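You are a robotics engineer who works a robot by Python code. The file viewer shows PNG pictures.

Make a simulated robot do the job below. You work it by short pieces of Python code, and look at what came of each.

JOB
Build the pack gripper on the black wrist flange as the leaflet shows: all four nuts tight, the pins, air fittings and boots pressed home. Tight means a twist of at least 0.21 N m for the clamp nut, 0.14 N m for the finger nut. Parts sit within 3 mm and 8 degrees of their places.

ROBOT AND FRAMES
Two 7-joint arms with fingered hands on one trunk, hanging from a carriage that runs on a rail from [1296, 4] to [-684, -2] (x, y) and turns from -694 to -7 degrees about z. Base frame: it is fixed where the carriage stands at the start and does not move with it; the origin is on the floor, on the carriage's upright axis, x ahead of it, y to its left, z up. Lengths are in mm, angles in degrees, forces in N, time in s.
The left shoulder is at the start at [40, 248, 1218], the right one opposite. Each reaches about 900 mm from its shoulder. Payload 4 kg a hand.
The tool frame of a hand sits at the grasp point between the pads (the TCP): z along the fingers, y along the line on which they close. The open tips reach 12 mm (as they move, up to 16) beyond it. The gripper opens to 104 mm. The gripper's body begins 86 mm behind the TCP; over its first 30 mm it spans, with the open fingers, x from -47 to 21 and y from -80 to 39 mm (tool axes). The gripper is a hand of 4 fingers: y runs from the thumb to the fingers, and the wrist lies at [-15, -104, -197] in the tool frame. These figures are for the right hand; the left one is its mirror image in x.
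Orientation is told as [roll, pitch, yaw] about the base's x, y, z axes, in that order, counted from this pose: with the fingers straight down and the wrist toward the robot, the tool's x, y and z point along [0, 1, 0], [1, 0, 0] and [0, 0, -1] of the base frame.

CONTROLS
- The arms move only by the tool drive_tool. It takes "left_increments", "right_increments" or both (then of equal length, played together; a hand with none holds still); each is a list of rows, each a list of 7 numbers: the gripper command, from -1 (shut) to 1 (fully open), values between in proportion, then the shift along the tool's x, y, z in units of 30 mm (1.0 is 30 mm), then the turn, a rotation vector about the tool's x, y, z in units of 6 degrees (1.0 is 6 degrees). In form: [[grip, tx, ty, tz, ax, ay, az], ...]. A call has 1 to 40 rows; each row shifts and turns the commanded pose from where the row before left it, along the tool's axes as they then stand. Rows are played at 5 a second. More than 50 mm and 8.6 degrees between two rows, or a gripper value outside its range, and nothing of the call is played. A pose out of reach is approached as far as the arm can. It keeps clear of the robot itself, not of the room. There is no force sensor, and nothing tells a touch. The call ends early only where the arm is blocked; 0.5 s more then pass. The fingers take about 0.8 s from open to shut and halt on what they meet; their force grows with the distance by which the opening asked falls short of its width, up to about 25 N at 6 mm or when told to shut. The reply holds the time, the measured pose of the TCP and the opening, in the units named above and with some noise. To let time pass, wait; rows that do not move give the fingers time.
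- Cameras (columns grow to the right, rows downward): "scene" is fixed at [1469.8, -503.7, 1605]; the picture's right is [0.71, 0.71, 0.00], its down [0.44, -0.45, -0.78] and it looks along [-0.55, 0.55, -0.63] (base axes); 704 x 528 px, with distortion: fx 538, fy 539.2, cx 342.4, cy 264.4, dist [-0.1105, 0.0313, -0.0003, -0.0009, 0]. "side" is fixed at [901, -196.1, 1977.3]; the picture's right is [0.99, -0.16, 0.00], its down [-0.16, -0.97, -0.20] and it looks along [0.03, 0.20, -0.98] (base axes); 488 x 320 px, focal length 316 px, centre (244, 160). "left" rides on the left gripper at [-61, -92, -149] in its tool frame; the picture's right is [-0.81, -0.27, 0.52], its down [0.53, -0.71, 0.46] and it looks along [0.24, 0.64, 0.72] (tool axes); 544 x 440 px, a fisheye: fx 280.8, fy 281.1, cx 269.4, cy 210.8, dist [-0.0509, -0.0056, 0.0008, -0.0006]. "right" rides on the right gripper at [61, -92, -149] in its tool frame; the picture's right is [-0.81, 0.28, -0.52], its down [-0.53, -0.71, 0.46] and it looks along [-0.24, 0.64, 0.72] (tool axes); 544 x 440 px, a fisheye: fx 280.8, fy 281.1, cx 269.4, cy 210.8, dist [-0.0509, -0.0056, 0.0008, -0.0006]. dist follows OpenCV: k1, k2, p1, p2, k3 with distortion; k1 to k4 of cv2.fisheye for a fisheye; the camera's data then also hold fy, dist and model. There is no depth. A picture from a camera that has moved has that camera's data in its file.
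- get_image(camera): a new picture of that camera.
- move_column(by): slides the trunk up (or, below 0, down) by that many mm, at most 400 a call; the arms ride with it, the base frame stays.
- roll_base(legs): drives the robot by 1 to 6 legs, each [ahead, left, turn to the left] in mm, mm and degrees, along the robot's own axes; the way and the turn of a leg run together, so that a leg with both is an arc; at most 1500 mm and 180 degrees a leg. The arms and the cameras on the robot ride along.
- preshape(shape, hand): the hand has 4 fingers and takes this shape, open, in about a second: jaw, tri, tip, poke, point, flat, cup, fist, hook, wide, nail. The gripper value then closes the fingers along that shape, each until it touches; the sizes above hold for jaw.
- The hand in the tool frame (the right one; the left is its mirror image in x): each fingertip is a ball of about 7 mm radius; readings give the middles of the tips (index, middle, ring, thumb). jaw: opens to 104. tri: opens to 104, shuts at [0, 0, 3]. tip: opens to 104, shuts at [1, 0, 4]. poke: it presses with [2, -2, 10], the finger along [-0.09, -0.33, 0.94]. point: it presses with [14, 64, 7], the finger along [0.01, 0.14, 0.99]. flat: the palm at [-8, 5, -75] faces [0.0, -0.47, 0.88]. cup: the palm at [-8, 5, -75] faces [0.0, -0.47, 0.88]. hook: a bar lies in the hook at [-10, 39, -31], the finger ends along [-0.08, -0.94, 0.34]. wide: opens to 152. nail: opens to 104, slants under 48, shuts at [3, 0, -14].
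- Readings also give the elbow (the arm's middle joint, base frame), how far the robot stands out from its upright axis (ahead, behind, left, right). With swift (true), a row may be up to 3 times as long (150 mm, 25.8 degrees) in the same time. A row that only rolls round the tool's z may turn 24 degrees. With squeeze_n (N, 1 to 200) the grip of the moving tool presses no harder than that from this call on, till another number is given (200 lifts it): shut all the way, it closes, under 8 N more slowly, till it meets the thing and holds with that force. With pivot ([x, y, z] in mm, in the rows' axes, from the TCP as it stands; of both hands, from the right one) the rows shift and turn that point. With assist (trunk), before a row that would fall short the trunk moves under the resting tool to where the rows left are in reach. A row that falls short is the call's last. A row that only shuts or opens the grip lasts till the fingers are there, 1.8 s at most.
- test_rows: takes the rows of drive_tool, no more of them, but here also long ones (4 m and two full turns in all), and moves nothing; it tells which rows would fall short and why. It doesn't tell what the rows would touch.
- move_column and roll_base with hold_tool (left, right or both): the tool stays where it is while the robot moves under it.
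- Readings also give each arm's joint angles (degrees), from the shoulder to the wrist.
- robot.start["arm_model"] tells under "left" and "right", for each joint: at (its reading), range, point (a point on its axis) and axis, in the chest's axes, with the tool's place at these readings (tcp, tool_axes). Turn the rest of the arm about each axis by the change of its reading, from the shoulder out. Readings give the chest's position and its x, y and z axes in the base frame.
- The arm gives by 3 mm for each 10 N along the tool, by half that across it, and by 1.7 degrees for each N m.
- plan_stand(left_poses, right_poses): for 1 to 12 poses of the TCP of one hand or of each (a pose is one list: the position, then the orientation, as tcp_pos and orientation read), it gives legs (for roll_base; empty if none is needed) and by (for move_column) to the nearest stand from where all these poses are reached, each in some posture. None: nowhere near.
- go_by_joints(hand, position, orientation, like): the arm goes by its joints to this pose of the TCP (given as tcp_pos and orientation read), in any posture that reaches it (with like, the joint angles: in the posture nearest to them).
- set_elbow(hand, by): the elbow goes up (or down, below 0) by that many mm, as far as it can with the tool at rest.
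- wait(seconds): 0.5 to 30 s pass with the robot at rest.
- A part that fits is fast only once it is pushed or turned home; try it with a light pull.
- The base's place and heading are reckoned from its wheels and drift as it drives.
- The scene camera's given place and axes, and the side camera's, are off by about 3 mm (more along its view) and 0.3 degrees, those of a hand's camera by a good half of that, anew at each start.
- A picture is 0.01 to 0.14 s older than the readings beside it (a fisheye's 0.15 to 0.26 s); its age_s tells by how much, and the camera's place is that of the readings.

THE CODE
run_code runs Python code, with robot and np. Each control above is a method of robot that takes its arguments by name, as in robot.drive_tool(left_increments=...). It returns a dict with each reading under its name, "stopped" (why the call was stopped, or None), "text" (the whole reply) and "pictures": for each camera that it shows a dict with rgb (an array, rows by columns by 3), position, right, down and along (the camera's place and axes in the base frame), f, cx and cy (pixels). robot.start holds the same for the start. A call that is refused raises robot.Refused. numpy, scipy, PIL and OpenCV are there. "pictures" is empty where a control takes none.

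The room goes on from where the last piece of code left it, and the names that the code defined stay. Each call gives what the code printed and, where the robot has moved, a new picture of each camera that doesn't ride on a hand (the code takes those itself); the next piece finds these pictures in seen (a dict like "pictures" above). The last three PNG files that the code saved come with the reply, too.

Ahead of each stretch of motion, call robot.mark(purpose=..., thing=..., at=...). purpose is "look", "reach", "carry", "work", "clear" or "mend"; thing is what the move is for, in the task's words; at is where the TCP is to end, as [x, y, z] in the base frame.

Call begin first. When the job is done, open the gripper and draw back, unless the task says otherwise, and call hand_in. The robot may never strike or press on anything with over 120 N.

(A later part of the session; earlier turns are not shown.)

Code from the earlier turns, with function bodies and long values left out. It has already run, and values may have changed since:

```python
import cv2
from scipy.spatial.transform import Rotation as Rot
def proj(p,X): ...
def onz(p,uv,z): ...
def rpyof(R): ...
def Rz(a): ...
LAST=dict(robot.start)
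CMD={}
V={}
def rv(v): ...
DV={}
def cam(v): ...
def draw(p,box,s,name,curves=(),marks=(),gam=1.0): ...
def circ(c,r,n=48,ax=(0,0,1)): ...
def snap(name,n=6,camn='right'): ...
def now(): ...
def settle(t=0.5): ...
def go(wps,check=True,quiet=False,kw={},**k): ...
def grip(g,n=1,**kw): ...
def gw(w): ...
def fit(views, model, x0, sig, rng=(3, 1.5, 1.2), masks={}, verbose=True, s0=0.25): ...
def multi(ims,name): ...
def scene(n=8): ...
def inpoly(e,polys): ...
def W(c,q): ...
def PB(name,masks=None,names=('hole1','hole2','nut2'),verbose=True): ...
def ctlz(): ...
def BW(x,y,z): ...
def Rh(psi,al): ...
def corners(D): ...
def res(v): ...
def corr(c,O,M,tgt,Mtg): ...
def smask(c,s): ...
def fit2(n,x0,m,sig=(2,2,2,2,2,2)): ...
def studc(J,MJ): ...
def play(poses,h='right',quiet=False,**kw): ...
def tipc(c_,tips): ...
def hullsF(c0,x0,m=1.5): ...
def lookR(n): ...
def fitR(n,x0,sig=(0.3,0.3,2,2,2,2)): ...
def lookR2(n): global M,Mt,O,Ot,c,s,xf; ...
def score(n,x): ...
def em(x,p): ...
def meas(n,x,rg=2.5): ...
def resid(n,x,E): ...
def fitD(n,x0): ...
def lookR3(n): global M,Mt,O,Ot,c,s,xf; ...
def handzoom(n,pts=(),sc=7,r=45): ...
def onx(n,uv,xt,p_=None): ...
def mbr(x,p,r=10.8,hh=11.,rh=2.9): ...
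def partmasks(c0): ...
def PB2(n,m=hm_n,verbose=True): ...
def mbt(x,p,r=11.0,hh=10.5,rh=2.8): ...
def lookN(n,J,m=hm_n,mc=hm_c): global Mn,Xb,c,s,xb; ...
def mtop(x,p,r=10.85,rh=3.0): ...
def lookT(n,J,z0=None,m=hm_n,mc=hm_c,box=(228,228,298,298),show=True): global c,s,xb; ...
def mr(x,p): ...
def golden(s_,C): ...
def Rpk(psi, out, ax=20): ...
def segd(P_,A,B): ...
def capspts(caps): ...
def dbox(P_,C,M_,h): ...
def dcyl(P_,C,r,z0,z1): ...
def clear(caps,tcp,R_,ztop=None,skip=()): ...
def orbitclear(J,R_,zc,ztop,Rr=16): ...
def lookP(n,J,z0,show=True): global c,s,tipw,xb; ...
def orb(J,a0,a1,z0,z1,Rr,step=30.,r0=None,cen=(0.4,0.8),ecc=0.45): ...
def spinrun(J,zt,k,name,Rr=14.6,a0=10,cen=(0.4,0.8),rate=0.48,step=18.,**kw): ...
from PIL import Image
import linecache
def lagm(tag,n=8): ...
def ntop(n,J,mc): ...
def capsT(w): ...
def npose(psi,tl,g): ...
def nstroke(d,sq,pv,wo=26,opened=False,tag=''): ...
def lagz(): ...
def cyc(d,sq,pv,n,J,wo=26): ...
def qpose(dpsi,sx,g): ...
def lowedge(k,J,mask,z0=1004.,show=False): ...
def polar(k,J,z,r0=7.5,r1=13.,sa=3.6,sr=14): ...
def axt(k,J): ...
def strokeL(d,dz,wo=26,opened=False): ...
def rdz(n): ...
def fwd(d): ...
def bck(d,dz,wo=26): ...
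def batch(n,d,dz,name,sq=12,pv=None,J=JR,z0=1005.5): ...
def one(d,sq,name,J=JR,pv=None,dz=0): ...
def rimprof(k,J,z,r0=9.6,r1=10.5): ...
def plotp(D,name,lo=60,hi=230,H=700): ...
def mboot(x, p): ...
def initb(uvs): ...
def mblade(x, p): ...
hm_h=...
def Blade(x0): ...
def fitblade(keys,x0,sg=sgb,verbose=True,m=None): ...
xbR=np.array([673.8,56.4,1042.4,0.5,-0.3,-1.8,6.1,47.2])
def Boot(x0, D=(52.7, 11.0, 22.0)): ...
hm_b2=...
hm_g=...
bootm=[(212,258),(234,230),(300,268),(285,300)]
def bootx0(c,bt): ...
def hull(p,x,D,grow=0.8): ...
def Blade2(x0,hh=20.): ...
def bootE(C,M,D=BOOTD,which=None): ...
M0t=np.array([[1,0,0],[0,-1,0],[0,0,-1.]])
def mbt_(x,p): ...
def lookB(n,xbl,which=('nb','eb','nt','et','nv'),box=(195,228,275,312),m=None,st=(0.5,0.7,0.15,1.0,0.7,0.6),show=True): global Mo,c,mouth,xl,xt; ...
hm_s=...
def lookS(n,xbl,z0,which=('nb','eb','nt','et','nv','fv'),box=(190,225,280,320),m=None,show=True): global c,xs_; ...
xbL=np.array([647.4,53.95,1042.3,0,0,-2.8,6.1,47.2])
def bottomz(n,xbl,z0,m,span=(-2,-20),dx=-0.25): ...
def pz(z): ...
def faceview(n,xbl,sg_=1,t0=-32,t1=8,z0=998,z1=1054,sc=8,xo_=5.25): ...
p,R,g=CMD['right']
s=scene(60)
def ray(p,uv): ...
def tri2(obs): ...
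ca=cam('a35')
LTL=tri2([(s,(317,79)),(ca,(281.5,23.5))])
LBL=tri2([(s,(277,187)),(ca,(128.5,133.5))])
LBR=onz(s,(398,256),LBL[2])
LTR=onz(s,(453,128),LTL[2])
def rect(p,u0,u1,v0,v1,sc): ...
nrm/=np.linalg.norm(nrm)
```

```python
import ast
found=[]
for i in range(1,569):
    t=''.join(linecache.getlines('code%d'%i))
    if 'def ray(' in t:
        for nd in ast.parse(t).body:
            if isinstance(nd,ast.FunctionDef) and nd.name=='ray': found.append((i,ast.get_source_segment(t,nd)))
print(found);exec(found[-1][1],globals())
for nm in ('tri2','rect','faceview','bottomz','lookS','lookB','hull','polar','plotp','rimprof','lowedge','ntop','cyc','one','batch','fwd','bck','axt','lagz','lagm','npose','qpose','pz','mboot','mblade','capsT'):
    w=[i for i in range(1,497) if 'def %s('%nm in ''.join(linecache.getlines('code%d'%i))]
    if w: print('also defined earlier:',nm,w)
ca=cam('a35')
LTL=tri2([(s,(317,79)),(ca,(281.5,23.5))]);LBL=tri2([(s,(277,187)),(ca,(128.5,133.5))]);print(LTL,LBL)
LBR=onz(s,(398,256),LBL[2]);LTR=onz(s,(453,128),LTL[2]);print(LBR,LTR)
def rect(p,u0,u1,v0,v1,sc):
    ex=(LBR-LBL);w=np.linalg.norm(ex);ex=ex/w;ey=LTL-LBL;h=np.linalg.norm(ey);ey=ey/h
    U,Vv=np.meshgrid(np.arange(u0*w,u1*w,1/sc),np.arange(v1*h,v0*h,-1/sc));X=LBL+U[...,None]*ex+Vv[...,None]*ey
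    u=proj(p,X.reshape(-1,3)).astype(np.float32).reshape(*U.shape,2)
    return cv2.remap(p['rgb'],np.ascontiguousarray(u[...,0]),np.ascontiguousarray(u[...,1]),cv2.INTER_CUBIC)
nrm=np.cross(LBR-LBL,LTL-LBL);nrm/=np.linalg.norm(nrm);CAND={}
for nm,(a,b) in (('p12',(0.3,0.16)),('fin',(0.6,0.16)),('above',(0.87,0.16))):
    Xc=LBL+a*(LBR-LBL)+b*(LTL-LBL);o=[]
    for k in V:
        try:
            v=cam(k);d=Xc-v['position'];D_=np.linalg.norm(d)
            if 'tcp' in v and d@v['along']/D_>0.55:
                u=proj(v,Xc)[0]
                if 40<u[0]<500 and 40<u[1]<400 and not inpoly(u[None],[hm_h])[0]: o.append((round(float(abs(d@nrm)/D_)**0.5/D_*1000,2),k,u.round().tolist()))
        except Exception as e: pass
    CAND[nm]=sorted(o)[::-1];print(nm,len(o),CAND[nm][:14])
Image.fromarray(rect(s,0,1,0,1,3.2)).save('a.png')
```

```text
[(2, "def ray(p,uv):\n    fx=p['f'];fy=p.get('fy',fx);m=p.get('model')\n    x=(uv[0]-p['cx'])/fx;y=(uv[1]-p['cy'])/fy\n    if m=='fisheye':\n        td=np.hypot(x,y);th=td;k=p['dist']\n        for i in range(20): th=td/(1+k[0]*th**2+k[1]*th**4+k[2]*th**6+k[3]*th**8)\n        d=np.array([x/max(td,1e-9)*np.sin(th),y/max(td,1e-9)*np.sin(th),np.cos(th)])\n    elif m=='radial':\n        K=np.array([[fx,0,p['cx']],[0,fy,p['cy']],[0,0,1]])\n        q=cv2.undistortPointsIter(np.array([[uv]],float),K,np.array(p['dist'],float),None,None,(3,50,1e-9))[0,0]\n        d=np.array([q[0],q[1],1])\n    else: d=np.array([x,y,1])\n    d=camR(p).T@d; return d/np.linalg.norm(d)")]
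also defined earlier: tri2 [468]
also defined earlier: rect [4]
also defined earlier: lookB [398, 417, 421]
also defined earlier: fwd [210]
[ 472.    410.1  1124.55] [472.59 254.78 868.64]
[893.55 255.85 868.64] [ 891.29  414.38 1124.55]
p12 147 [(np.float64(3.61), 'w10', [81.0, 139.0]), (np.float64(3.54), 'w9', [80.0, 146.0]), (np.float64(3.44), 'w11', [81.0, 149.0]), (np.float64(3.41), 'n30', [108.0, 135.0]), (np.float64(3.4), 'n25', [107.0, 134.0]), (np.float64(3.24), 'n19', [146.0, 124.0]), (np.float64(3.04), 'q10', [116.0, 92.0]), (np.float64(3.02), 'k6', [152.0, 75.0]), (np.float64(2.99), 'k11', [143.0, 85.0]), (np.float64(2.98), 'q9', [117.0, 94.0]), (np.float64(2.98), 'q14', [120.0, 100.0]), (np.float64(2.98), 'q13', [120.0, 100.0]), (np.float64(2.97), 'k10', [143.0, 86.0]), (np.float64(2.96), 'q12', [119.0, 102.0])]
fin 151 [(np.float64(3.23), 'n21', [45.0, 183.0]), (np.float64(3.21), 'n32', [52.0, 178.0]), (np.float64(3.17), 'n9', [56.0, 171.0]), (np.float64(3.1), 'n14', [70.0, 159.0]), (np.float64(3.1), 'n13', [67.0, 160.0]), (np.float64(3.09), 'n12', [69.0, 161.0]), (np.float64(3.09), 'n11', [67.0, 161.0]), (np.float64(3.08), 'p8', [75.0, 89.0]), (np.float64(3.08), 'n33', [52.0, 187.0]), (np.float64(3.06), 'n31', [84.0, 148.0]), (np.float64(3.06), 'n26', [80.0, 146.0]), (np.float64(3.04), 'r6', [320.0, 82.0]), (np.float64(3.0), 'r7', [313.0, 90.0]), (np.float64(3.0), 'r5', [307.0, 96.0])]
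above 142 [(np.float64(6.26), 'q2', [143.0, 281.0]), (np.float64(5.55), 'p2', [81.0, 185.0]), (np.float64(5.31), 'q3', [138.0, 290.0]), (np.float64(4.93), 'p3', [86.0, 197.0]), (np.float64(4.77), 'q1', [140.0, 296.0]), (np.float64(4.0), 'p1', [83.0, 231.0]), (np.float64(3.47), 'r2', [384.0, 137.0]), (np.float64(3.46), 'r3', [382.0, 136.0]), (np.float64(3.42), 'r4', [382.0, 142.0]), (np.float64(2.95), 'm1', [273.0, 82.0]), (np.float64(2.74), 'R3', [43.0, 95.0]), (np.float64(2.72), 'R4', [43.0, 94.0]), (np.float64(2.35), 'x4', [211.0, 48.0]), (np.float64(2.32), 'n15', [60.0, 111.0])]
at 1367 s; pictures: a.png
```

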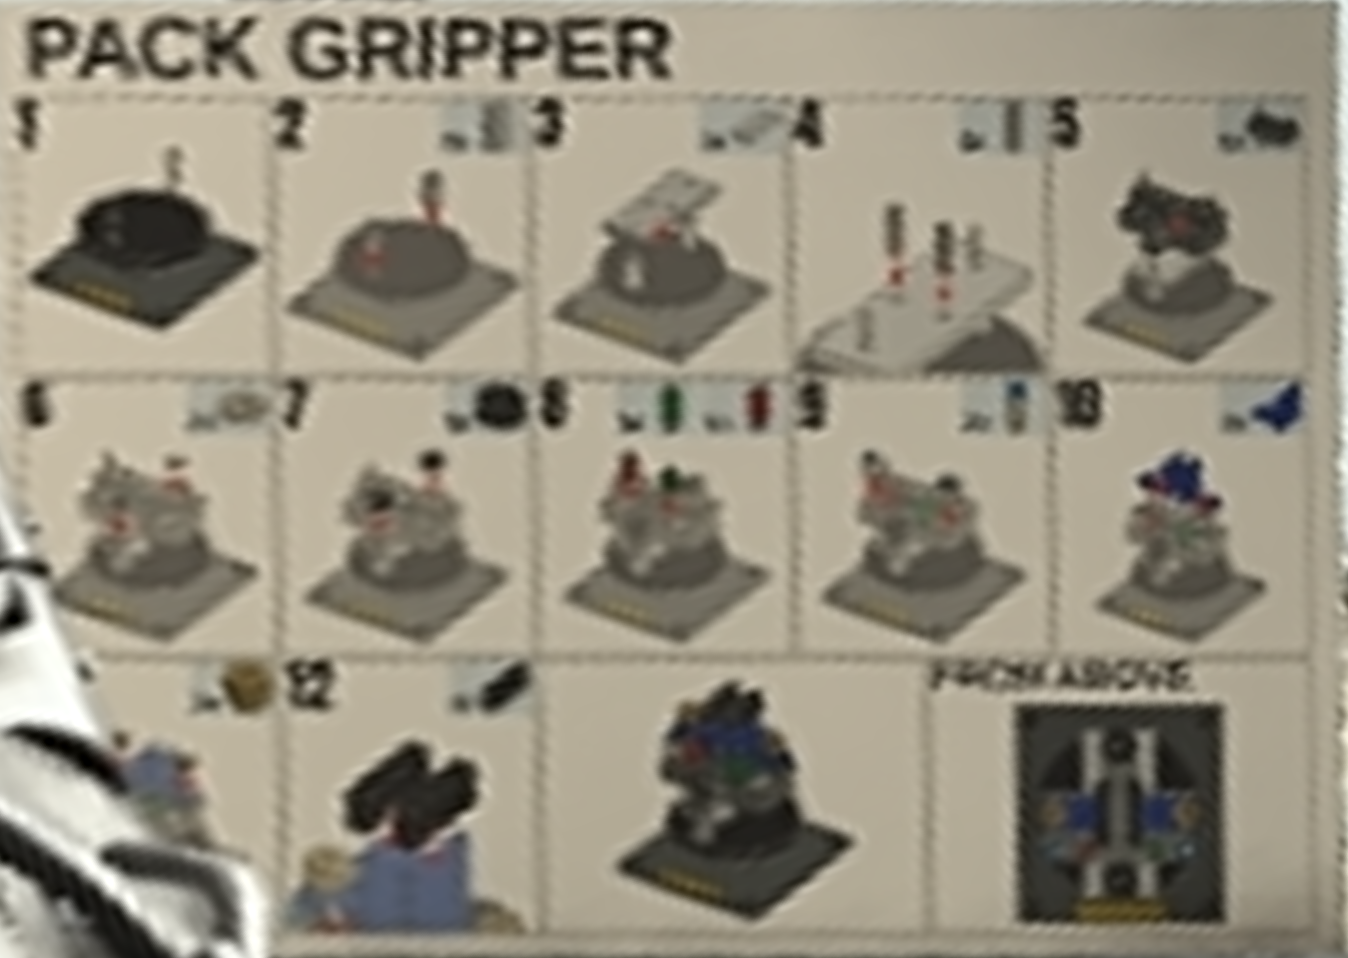

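```python
def stack(keys,u0,u1,v0,v1,sc):
    ims=[rect(cam(k),u0,u1,v0,v1,sc).astype(np.float32) for k in keys];g=lambda a:cv2.GaussianBlur(a.mean(2),(0,0),3);ref=g(ims[0]);out=[ims[0]/ims[0].mean()];ok=[keys[0]]
    for k,im in zip(keys[1:],ims[1:]):
        try:
            Wm=np.eye(2,3,dtype=np.float32);sh,_=cv2.phaseCorrelate(ref-ref.mean(),g(im)-g(im).mean(),cv2.createHanningWindow(ref.shape[::-1],cv2.CV_32F));Wm[:,2]=sh
            cc_,Wm=cv2.findTransformECC(ref,g(im),Wm,cv2.MOTION_AFFINE,(3,60,1e-5),None,5)
            if cc_>0.95: w=cv2.warpAffine(im,Wm,ref.shape[::-1],flags=cv2.INTER_CUBIC+cv2.WARP_INVERSE_MAP,borderMode=cv2.BORDER_REPLICATE);out.append(w/w.mean());ok.append(k)
        except Exception as e: pass
    a=np.mean(out,0);a=a+0.8*(a-cv2.GaussianBlur(a,(0,0),sc*1.0));print(ok)
    return (255*np.clip(a/np.percentile(a,98),0,1)**0.6).astype(np.uint8)
Image.fromarray(stack([q[1] for q in CAND['p12'][:24]],0.2,0.42,0.02,0.32,10)).save('a.png')
Image.fromarray(stack([q[1] for q in CAND['fin'][:30]],0.43,0.68,0.02,0.32,10)).save('b.png')
Image.fromarray(stack([q[1] for q in CAND['above'][:6]],0.72,0.95,0.02,0.3,11)).save('c.png')
```

```text
['w10', 'w9', 'w11', 'n30', 'n25', 'n19', 'q10', 'k6', 'k11', 'q9', 'q14', 'q13', 'k10', 'q12', 'q11', 'k9', 'k8', 'n29', 'k7', 'q8', 'n24', 'n18', 'q4']
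['n21']
['q2', 'q3', 'p3', 'q1', 'p1']
at 1367 s; pictures: a.png, b.png, c.png
```

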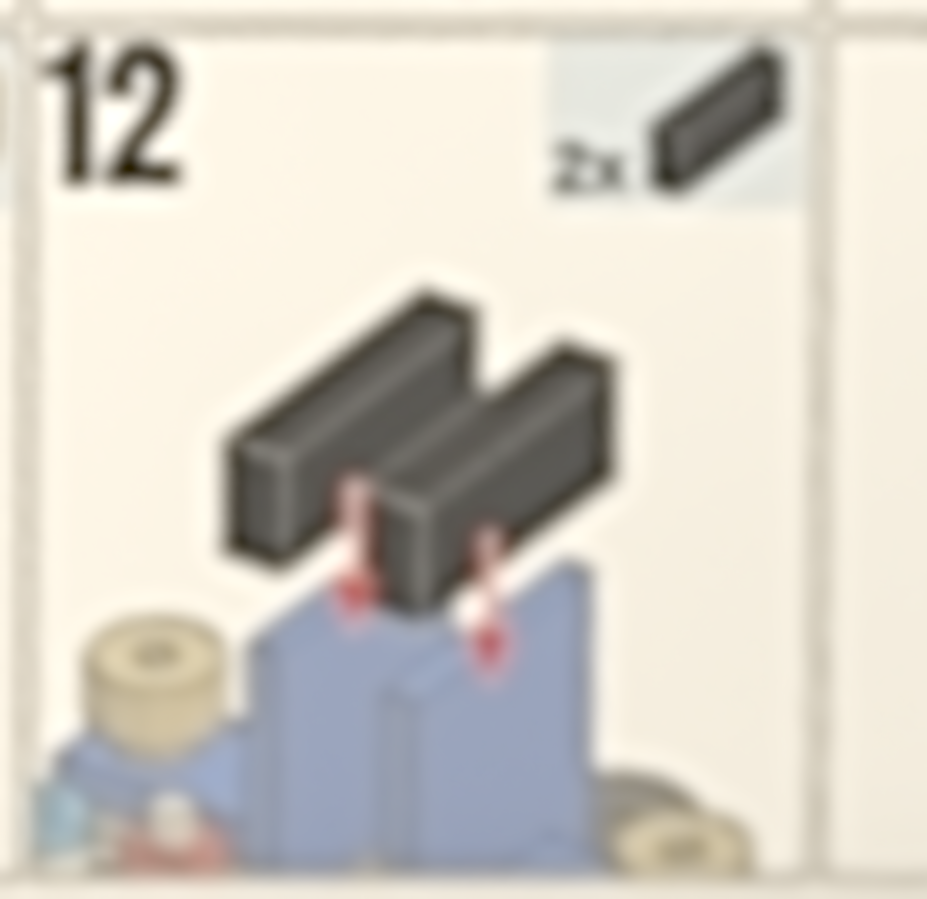

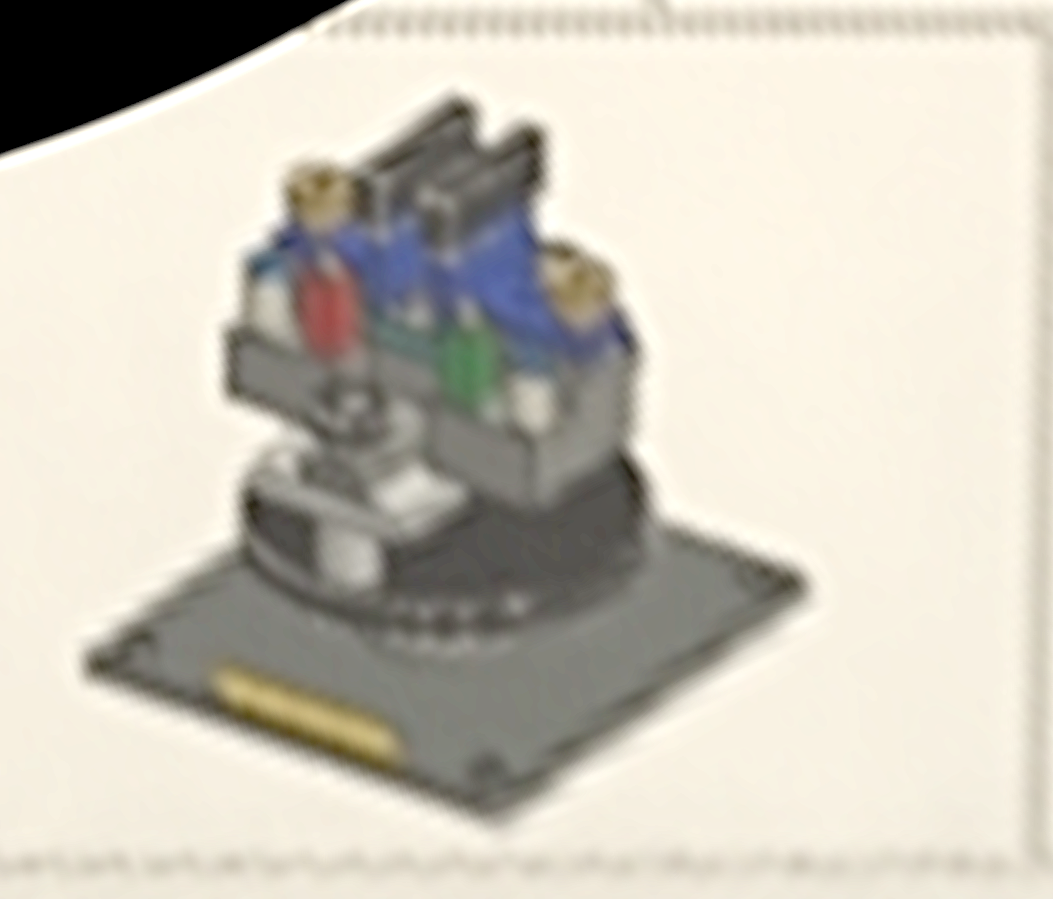

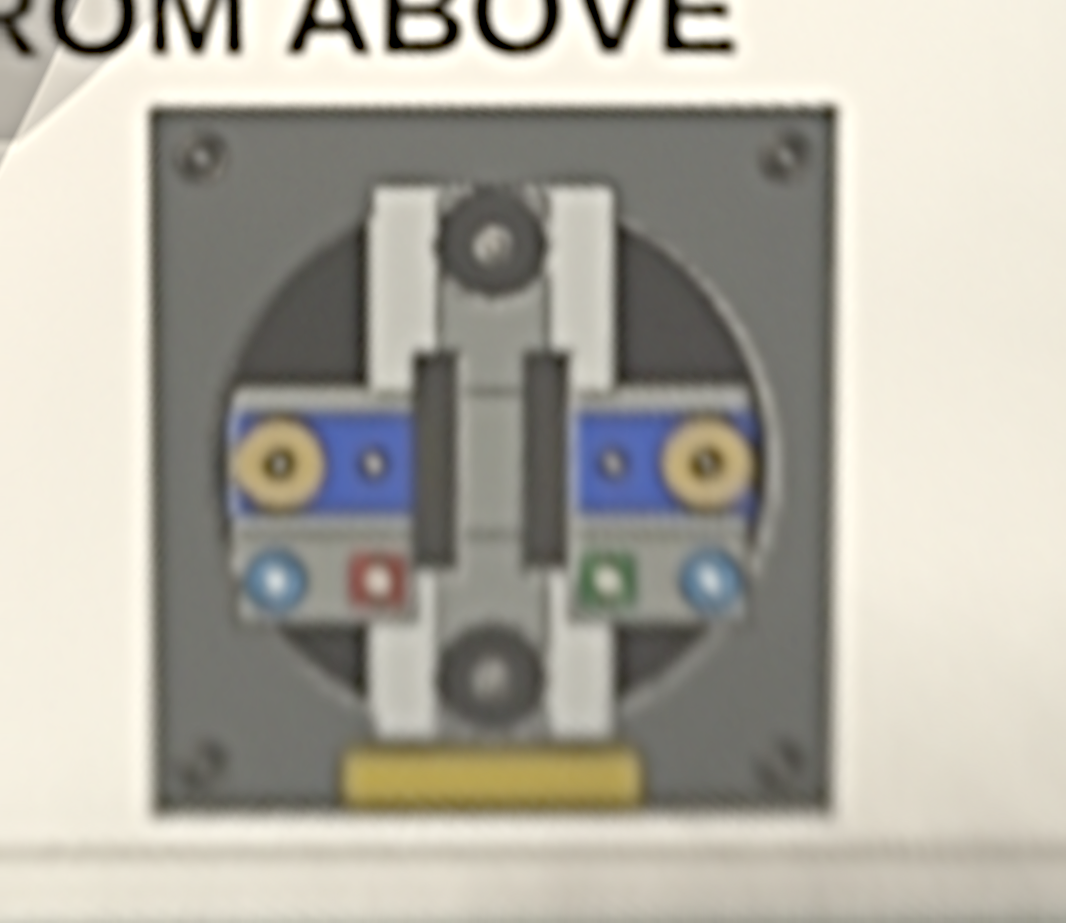

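```python
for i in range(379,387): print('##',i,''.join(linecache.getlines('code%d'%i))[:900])
HR_=BW(51.1,-27.8,0)
ims=[]
for k in ('x8','x9','x10','x11','x12','x13','x14','x15','x16'):
    if k in V:
        cc=cam(k);u=proj(cc,np.r_[HR_[:2],995])[0].astype(int)
        im=draw(cc,(u[0]-28,u[1]-30,u[0]+28,u[1]+26),6,'a.png',[(circ(np.r_[HR_[:2],1002.5],7,30),(255,0,0)),(circ(np.r_[HR_[:2],977.],7,30),(0,255,0))],gam=0.7);cv2.putText(im,k+' %.1f'%cc['tcp'][2],(60,330),0,0.6,(255,255,0),2);ims.append(im)
while len(ims)%4: ims.append(ims[0]*0)
Image.fromarray(np.vstack([np.hstack(ims[i:i+4]) for i in range(0,len(ims),4)])).save('a.png')
```

```text
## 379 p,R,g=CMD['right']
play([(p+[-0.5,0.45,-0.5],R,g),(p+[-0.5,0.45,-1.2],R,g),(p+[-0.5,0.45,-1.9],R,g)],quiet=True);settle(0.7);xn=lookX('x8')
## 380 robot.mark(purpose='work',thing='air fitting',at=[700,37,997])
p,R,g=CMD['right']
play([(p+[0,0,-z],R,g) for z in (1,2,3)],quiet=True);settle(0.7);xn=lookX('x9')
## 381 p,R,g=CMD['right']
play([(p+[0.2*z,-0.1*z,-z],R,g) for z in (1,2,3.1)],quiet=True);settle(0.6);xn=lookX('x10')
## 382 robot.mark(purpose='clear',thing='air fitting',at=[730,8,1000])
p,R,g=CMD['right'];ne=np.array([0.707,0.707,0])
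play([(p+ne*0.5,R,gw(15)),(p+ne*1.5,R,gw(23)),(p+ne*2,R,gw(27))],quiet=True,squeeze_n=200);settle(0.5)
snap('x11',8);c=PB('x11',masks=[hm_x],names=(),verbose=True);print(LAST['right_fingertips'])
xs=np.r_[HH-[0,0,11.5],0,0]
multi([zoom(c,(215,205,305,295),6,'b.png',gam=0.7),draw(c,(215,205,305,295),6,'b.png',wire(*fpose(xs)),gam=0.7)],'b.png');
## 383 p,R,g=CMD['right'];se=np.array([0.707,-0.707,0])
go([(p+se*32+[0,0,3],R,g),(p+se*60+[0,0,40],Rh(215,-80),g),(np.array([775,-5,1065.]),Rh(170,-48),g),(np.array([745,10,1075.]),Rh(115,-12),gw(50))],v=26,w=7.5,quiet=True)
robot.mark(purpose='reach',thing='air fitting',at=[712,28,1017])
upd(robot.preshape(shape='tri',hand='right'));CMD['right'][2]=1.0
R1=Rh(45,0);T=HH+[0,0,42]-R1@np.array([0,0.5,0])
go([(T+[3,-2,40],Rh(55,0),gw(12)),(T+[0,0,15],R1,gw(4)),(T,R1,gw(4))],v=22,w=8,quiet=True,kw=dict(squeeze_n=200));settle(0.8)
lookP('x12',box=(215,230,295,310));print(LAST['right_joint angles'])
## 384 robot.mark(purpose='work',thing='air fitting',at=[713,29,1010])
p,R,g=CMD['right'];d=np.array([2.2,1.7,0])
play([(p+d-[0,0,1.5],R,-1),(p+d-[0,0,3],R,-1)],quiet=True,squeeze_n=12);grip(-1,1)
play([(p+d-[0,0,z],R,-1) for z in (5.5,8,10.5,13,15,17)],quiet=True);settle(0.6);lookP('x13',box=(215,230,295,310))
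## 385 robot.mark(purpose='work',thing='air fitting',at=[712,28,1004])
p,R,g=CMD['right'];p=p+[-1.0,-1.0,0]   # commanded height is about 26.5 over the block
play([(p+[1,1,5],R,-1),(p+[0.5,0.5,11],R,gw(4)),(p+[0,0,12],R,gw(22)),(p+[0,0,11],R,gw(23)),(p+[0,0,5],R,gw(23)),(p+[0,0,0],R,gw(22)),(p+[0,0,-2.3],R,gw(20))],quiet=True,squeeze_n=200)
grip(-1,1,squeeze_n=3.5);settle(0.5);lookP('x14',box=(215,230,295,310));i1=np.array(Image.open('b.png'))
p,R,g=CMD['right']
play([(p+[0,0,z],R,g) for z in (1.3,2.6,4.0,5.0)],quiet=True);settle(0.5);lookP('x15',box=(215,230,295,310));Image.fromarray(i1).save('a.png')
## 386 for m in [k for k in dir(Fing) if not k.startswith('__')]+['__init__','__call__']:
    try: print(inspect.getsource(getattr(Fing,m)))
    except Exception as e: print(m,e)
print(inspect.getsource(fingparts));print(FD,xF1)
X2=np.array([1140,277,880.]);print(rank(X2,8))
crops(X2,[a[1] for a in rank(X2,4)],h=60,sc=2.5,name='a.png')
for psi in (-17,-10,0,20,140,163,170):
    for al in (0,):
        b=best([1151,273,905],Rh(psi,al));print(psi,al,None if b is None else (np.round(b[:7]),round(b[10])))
at 1367 s; pictures: a.png
```

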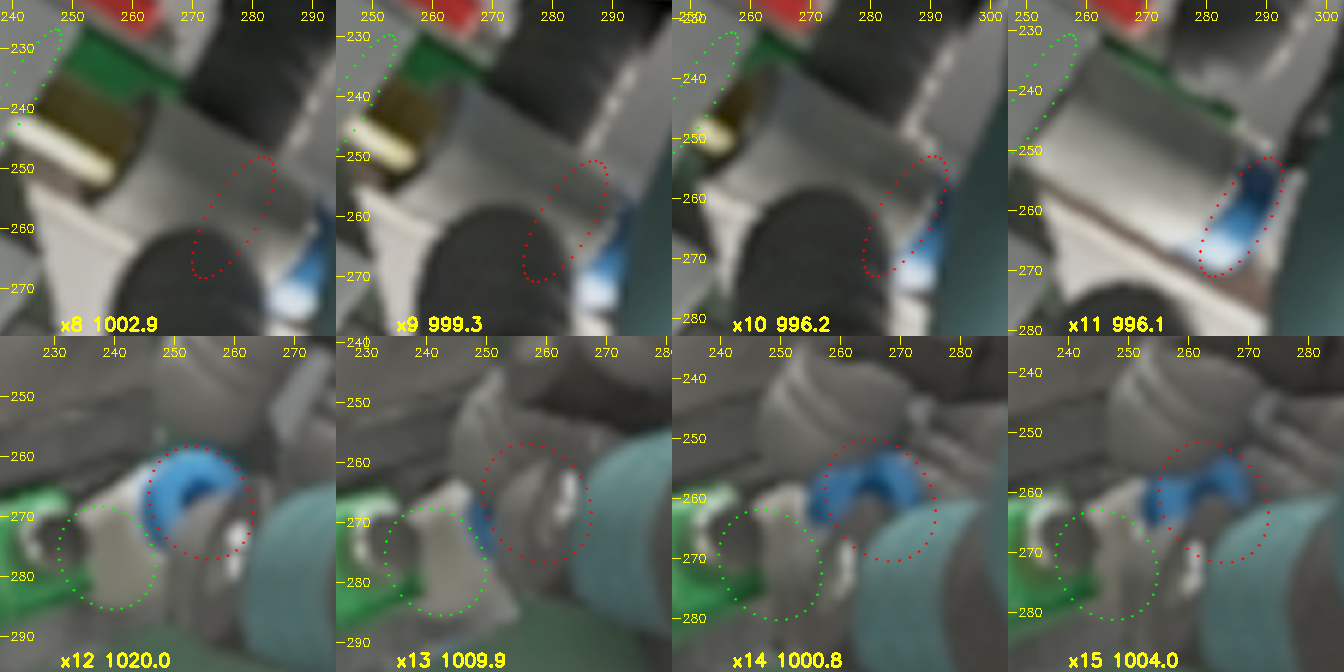

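```python
robot.mark(purpose='mend',thing='first black boot',at=[646,53.7,1112])
p,R,g=CMD['right'];p27=p.copy()
play([(p+[0,0,z],R,g) for z in (3,9,17,28,42,55,62)],quiet=True,squeeze_n=3.5);settle(1.0)
xt=np.array([-0.5,-1.0,10.6,-1.2,-0.2,-0.9]);snap('c28',12);DV['c28']=np.array(lookB.dv)
c=PB('c28',masks=[hm_g,bootm]+partmasks(cam('c28')),names=());c=dict(c)
xt=fit([c],mbt_,xt,(0.7,0.7,0.3,2,1.5,1),rng=(2,1.3,1.0),masks={0:[hm_g]})
xl=fit([c],Blade2(xbL),xbL,[0.7,0.7,0.3,0.7,0.7,1.5,0.03,0.05],rng=(2.5,1.5,1.3),masks={0:[hm_g,bootm]})
xr=fit([c],Blade2(xbR),xbR,[0.7,0.7,0.3,0.7,0.7,1.5,0.03,0.05],rng=(2.5,1.5,1.3),masks={0:[hm_g,bootm]})
print(LAST['right_fingertips'],LAST['right_grip_width'])
multi([draw(c,(170,228,290,348),6,'a.png',[],gam=0.55),draw(c,(170,228,290,348),6,'a.png',[q[0] for q in mbt_(xt,c)]+[(q[0],(255,255,0)) for x in (xl,xr) for q in Blade2(x)(x,c)],gam=0.55)],'a.png')
```

```text
c28 dv [-3.31 -0.66 -2.35  0.03 -0.    0.02] sd [0.26 0.2  0.39] edges 260 0.16 pts {} tcp [ 646.34   53.94 1111.32] rpy [  0.25   0.66 176.18]
fit [-0.77 -0.75 10.56 -2.74 -1.84 -0.78] sd [0.1  0.2  0.29 0.31 0.42 0.47] n [24, 22, 11, 10, 8, 14, 3] med|r| [0.1, 0.09, 0.09, 0.25, 0.15, 0.2, 0.83]
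fit [ 647.16   54.16 1042.28   -0.2     0.04   -1.82    6.09   47.2 ] sd [0.16 0.12 0.29 0.46 0.6  0.51 0.03 0.05] n [0, 14, 14, 14, 13, 1, 9] med|r| [None, 0.02, 0.17, 0.39, 0.29, 0.73, 0.39]
fit [ 672.86   56.37 1042.57    0.85    0.3    -1.56    6.09   47.22] sd [0.14 0.12 0.29 0.48 0.52 0.35 0.03 0.05] n [14, 14, 14, 13, 12, 14, 6] med|r| [0.35, 0.08, 0.35, 0.32, 0.16, 0.17, 0.39]
[[8.8, 10.4, 3.5], [-8.9, 11.8, 3.2], [-25.3, -5.9, -61.0], [0.6, -12.2, 4.3]] 9.7
at 1370 s; pictures: scene, side, a.png
```

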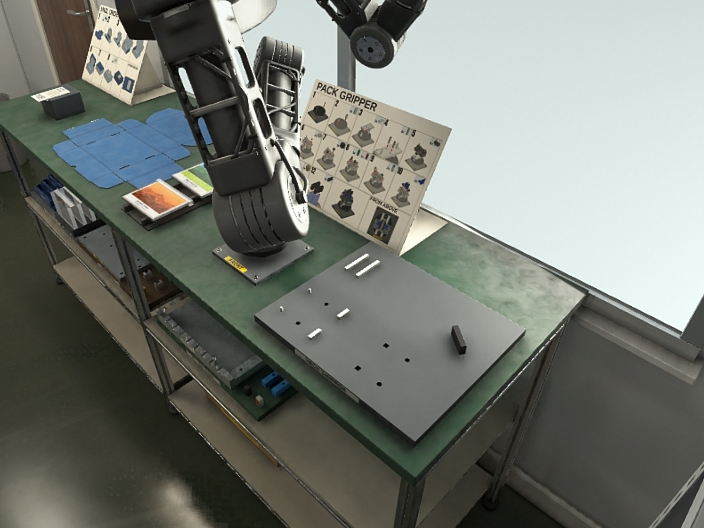

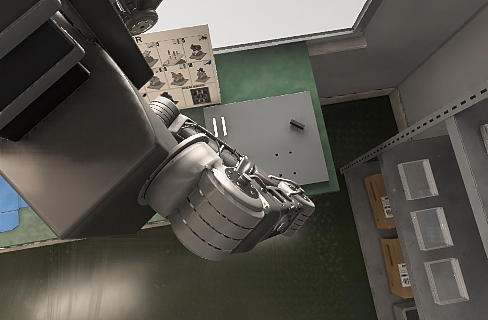

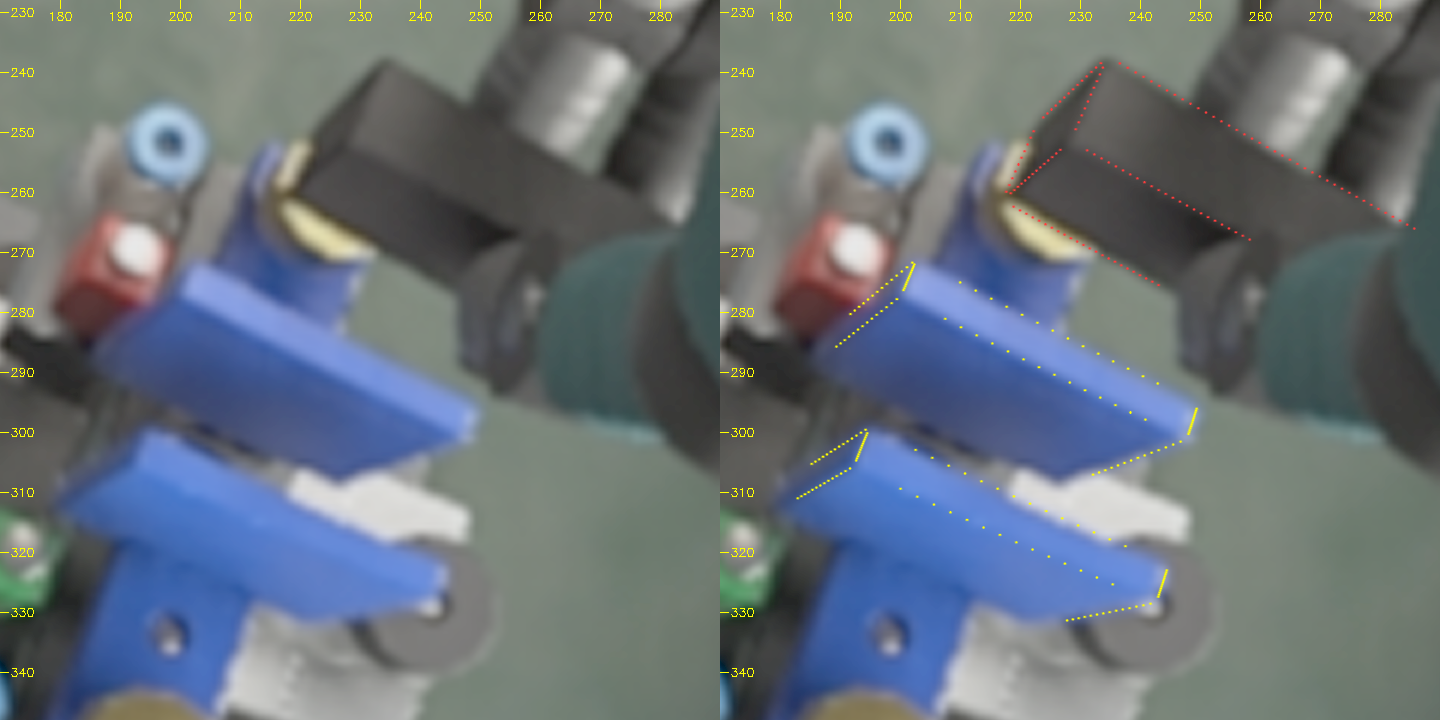

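```python
Mo=c['R']@rv(xt[3:6]+[1.0,0.2,0])@M0t;mouth=W(c,xt[:3])-11*Mo[:,2];print(np.degrees(Mo[:2,2]),np.degrees(np.arctan2(Mo[1,0],Mo[0,0])))
Mtg=Rot.from_rotvec(0.6*Rot.from_matrix(Rz(-92.3)@Mo.T).as_rotvec()).as_matrix()@Mo
P1=corr(c,mouth,Mo,np.array([647.1,54.3,1042.3+3.3]),Mtg);p,R,g=CMD['right'];print(P1[0]-p,rpyof(P1[1]))
go([(P1[0]+[0,0,6],P1[1],g),P1],v=9,quiet=True);settle(0.8)
xbL[5]=-2.4
lookB('c29',xbL)
```

```text
[ 1.   -1.45] -93.04351863097197
[ -0.18  -0.26 -44.16] [  0.88   1.07 176.71]
c29 tcp [ 646.5    53.81 1067.25] in tool [-0.83 -1.06 10.55  0.57 -0.77 -1.39] blade [ 647.32   53.83 1042.3     0.12   -0.05   -2.53] 
  mouth-blade [1.04 0.41 3.43] dyaw 0.2 up [-2.76  0.64] read-ctl [-0.34 -0.03 -0.31] [[8.8, 10.4, 3.5], [-9.3, 11.6, 4.2], [0.1, -12.2, 2.5]] 10.9
at 1373 s; pictures: scene, side, a.png
```

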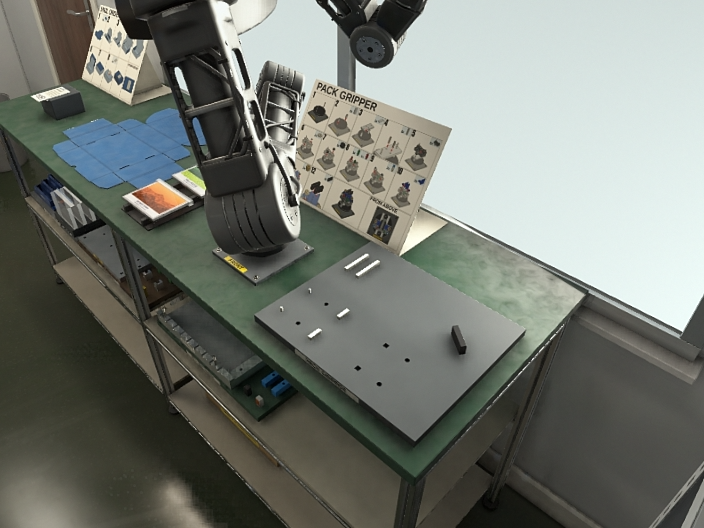

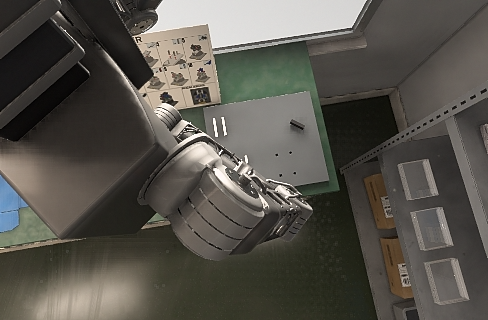

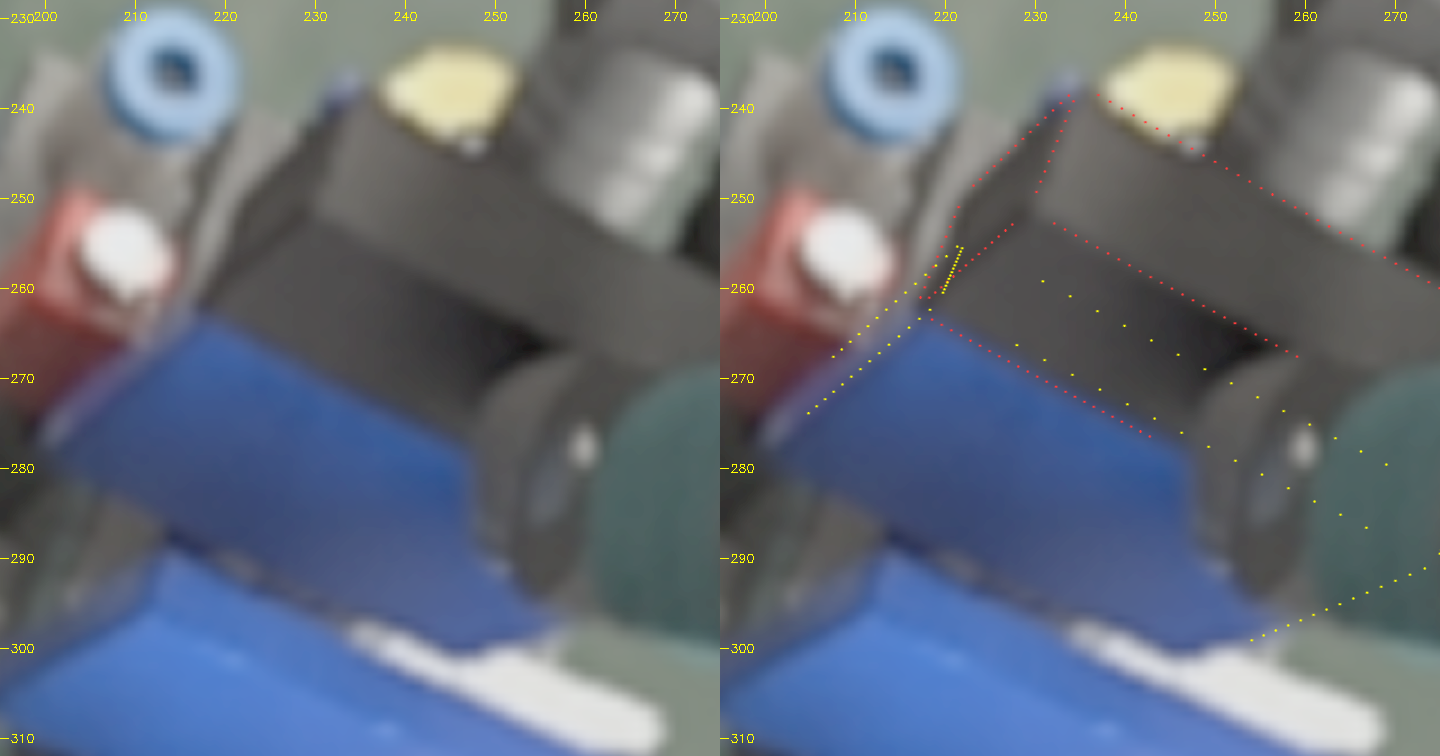

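```python
p,R,g=CMD['right']
play([(p+[-1.0,0.15,-2.0],R,g)],quiet=True);settle(0.7)
lookB('c30',xbL,show=False)
e=mouth-xl[:3]-[-0.15,0.6,0];print(e)
if abs(e[0])<0.7 and abs(e[1])<0.7:
    p,R,g=CMD['right'];d=-0.6*np.array([e[0],e[1],0])
    play([(p+d+[0,0,-z],R,g) for z in (1.8,3.6,5.4)],quiet=True);settle(0.6)
    lookB('c31',xbL,st=(0.5,0.7,1.0,1.5,1.5,0.6))
```

```text
c30 tcp [ 644.8    53.8  1065.72] in tool [-0.82 -0.94 10.55  1.22 -0.31 -2.08] blade [ 647.27   53.72 1042.3     0.01   -0.     -2.5 ] 
  mouth-blade [-0.59  0.42  1.91] dyaw 0.8 up [-3.47  1.1 ] read-ctl [-0.23  0.43  0.43] [[8.8, 10.4, 3.5], [-9.3, 11.6, 4.2], [0.1, -12.2, 2.5]] 10.9
[-0.44 -0.18  1.91]
c31 tcp [ 645.41   54.68 1060.03] in tool [-0.71 -0.61 10.53 -1.62 -0.25 -2.34] blade [ 647.3    53.77 1042.3     0.02   -0.01   -2.49] 
  mouth-blade [-0.84  1.18 -3.8 ] dyaw 1.1 up [-0.73  1.03] read-ctl [ 1.11  0.48 -0.04] [[8.4, 9.0, 4.5], [-9.6, 10.4, 3.8], [-0.2, -11.1, 3.0]] 8.7
at 1375 s; pictures: scene, side, a.png
```

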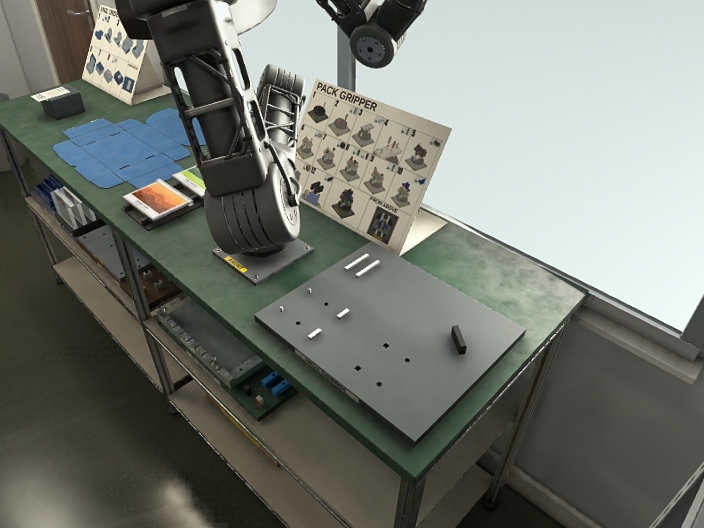

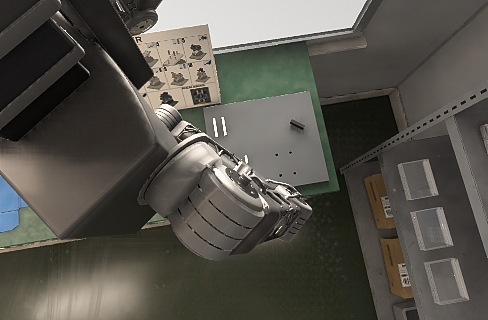

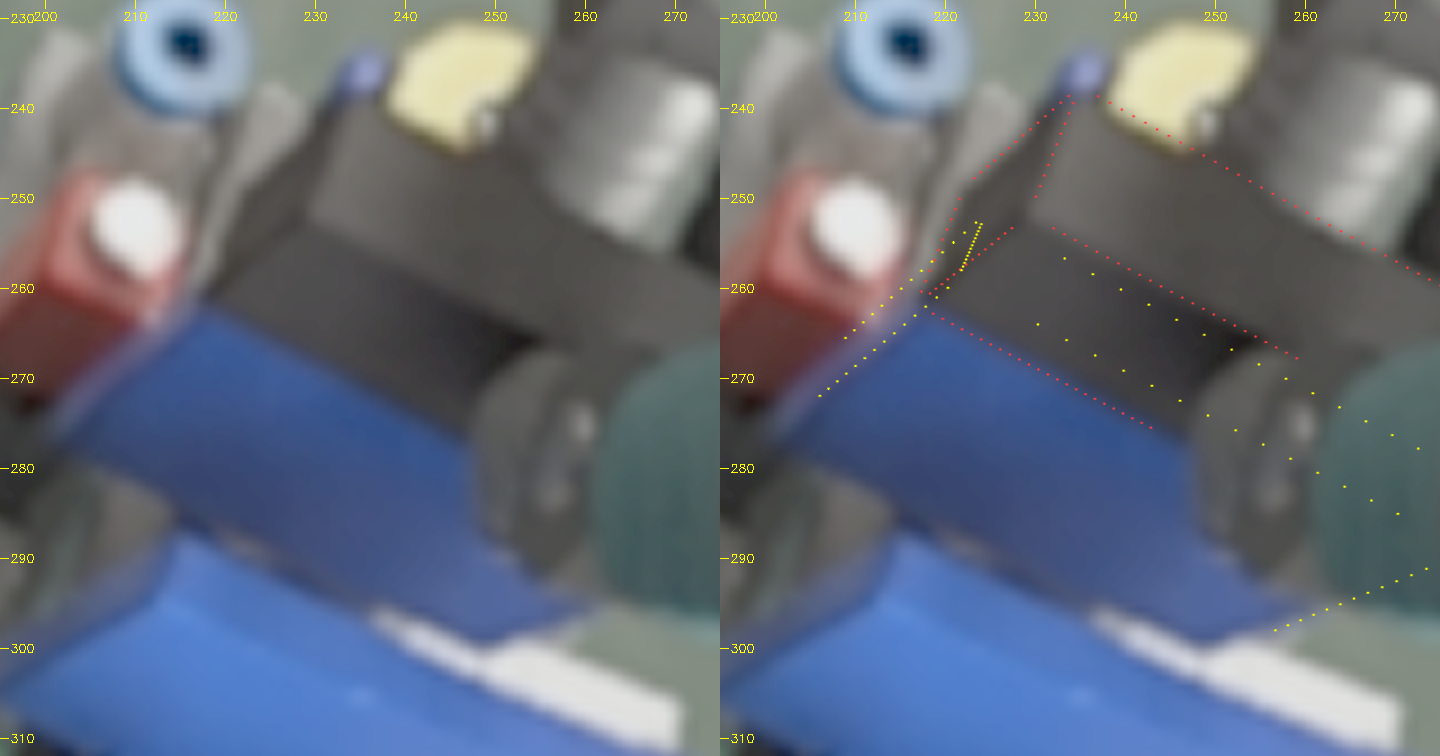

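```python
robot.mark(purpose='work',thing='first black boot',at=[646,54,1054])
p,R,g=CMD['right'];R0_=Rh(177,0)
play([(p+[0.06*z,-0.05*z,-z],R,g) for z in (2,4.3,6.6,8.9,11)],quiet=True);settle(0.5)
lookB('c32',xbL,st=(0.5,0.4,3.0,1.0,1.5,0.6),show=False);print(bottomz('c32',xbL,1027,hm_g))
grip(gw(16),1,squeeze_n=12);settle(0.6);lookS('c33',xbL,1046.,m=hm_b2,show=False);print(bottomz('c33',xbL,1024,hm_g))
p,R,g=CMD['right'];pH=np.array([647.9,52.6,1060.])
play([(p+[0.2,0,4],R,gw(16)),(pH-[0,0,3],R0_,gw(16)),(pH,R0_,gw(12)),(pH,R0_,-1)],quiet=True,squeeze_n=12);settle(0.5)
lookS('c34',xbL,1046.,show=False);print(bottomz('c34',xbL,1024,hm_s))
multi([faceview(k,xbL) for k in ('c33','c24','c13')]+[faceview('c9',xbL)],'a.png')
multi([faceview(k,xbL,t1=32,sc=7) for k in ('c34','c20','c10')],'b.png')
```

```text
c32 tcp [ 645.8    53.26 1049.67] in tool [-0.96 -0.71 11.59 -1.57 -1.66 -2.25] blade [ 647.35   53.86 1042.3    -0.02    0.01   -2.42] 
  mouth-blade [ -0.41   0.18 -15.22] dyaw 0.9 up [-0.69 -0.42] read-ctl [-0.03  0.01  0.19] [[8.6, 9.2, 4.4], [-8.1, 10.2, 2.8], [0.2, -10.8, 1.8]] 7.2
1049.26
c33 tcp [ 645.82   53.16 1049.67] boot top [ 647.08   54.07 1044.45    0.67    0.65   -2.72] in tool [-1.08 -1.08  5.23] read-ctl [-0.21 -0.47  0.27] [[9.2, 15.2, 3.8], [-7.8, 15.8, 3.7], [-0.7, -15.7, 3.2]] 16.8
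1045.49
c34 tcp [ 647.01   53.6  1061.  ] boot top [ 647.2    54.34 1044.46    0.3     0.59   -2.33] in tool [-0.75 -0.1  16.54] read-ctl [ 0.18 -0.34  1.32] [[9.4, 4.6, 3.3], [-8.7, 2.9, 2.4], [0.0, -2.0, 1.6]] 0.0
1045.07
at 1381 s; pictures: scene, side, a.png, b.png
```

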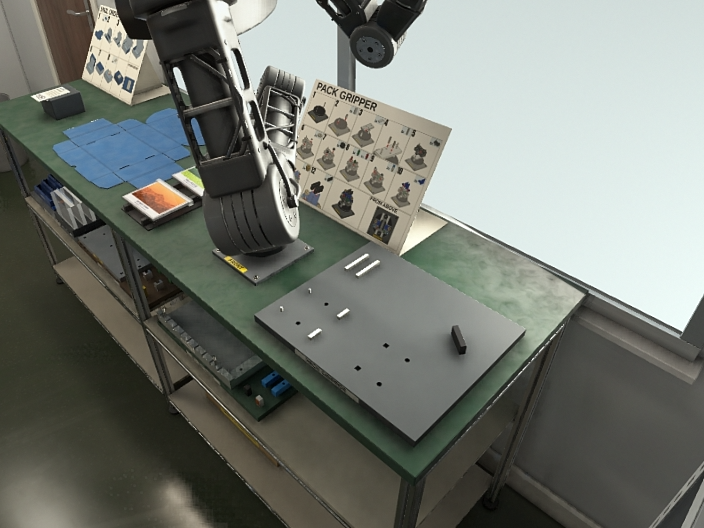

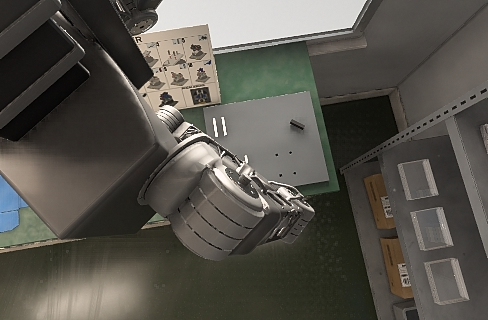

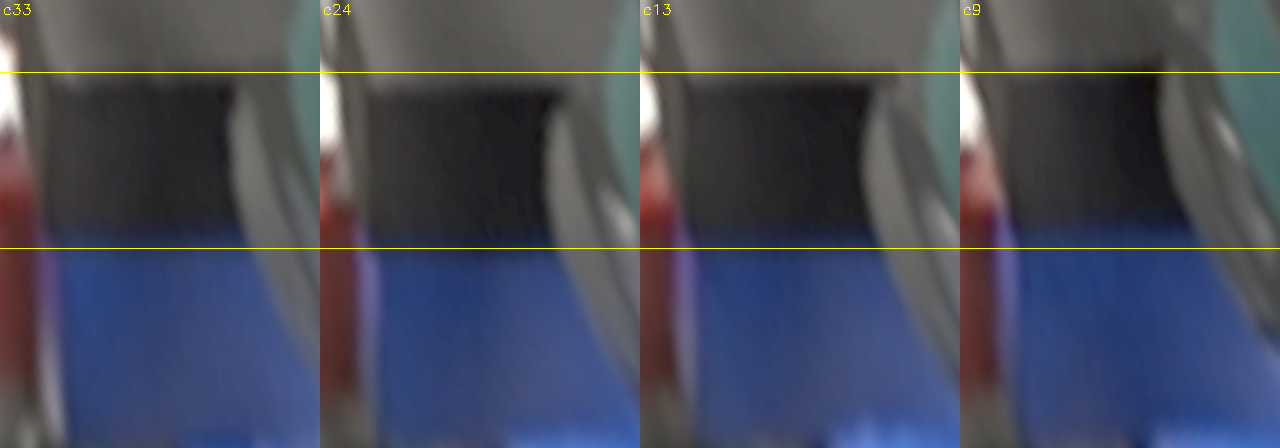

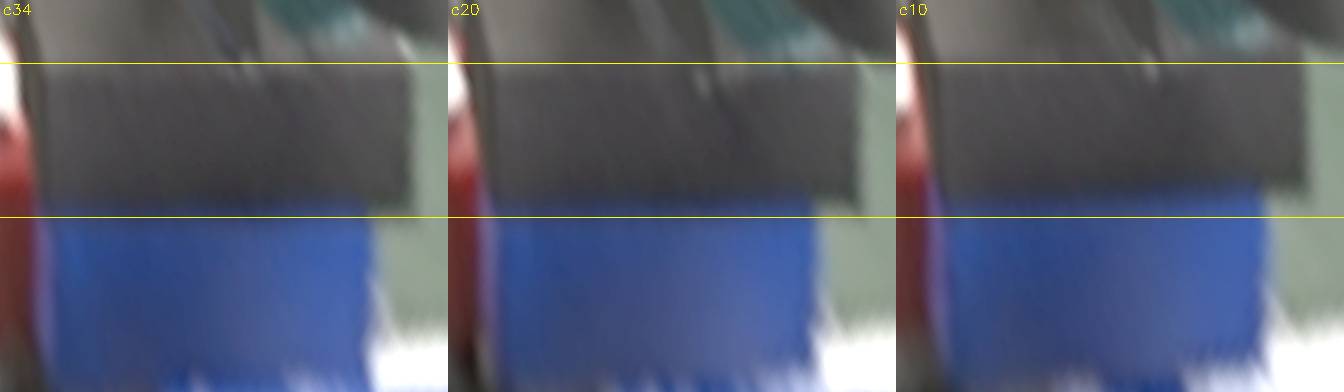

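```python
p,R,g=CMD['right'];pb=p+[0.6,0.3,0]
def pz(z,ex=0.,ey=0.): k=max(0,z-5.5);return (pb+[-0.2*k+ex,-0.08*k+ey,-z],R,g)
def rd(tag):
    r_=now()[0]-ctlz();print(tag,'read-ctl',r_,'rpy',LAST['right_orientation'],np.array(LAST['right_fingertips'])[[0,1,3]].tolist());return r_
play([pz(z) for z in (2.5,5,7.5,10,12)],quiet=True);settle(0.5);lookS('c35',xbL,1045.,show=False);print(bottomz('c35',xbL,1023,hm_s))
play([pz(z) for z in (14,16)],quiet=True);settle(0.5);lookS('c36',xbL,1045.);print(bottomz('c36',xbL,1023,hm_s));rd('');print(rpyof(cam('c36')['R']),rpyof(cam('c34')['R']),rpyof(cam('c23')['R']),rpyof(cam('c20')['R']))
```

```text
c35 tcp [ 644.89   53.83 1054.41] boot top [ 647.05   53.85 1044.79    0.29    0.19   -1.91] in tool [-0.13 -2.16  9.62] read-ctl [-0.62 -1.27  5.45] [[8.0, 2.0, 3.2], [-8.5, 2.6, 2.9], [0.0, -3.6, 3.4]] 0.0
1044.91
c36 tcp [ 643.35   53.83 1054.34] boot top [ 647.14   54.16 1044.65    0.6     0.28   -2.41] in tool [-0.54 -3.81  9.68] read-ctl [-2.54  0.25  9.38] [[8.6, 0.9, 3.0], [-8.9, 2.4, 2.1], [-0.9, -6.5, 2.6]] 0.0
1044.97
 read-ctl [-2.54  0.25  9.38] rpy [-0.1, -0.3, 176.8] [[8.6, 0.9, 3.0], [-8.9, 2.4, 2.1], [-0.9, -6.5, 2.6]]
[ -0.1   -0.25 176.75] [  0.01   0.13 176.74] [  0.27  -0.41 176.21] [ -0.16   0.39 176.1 ]
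at 1385 s; pictures: scene, side, a.png
```

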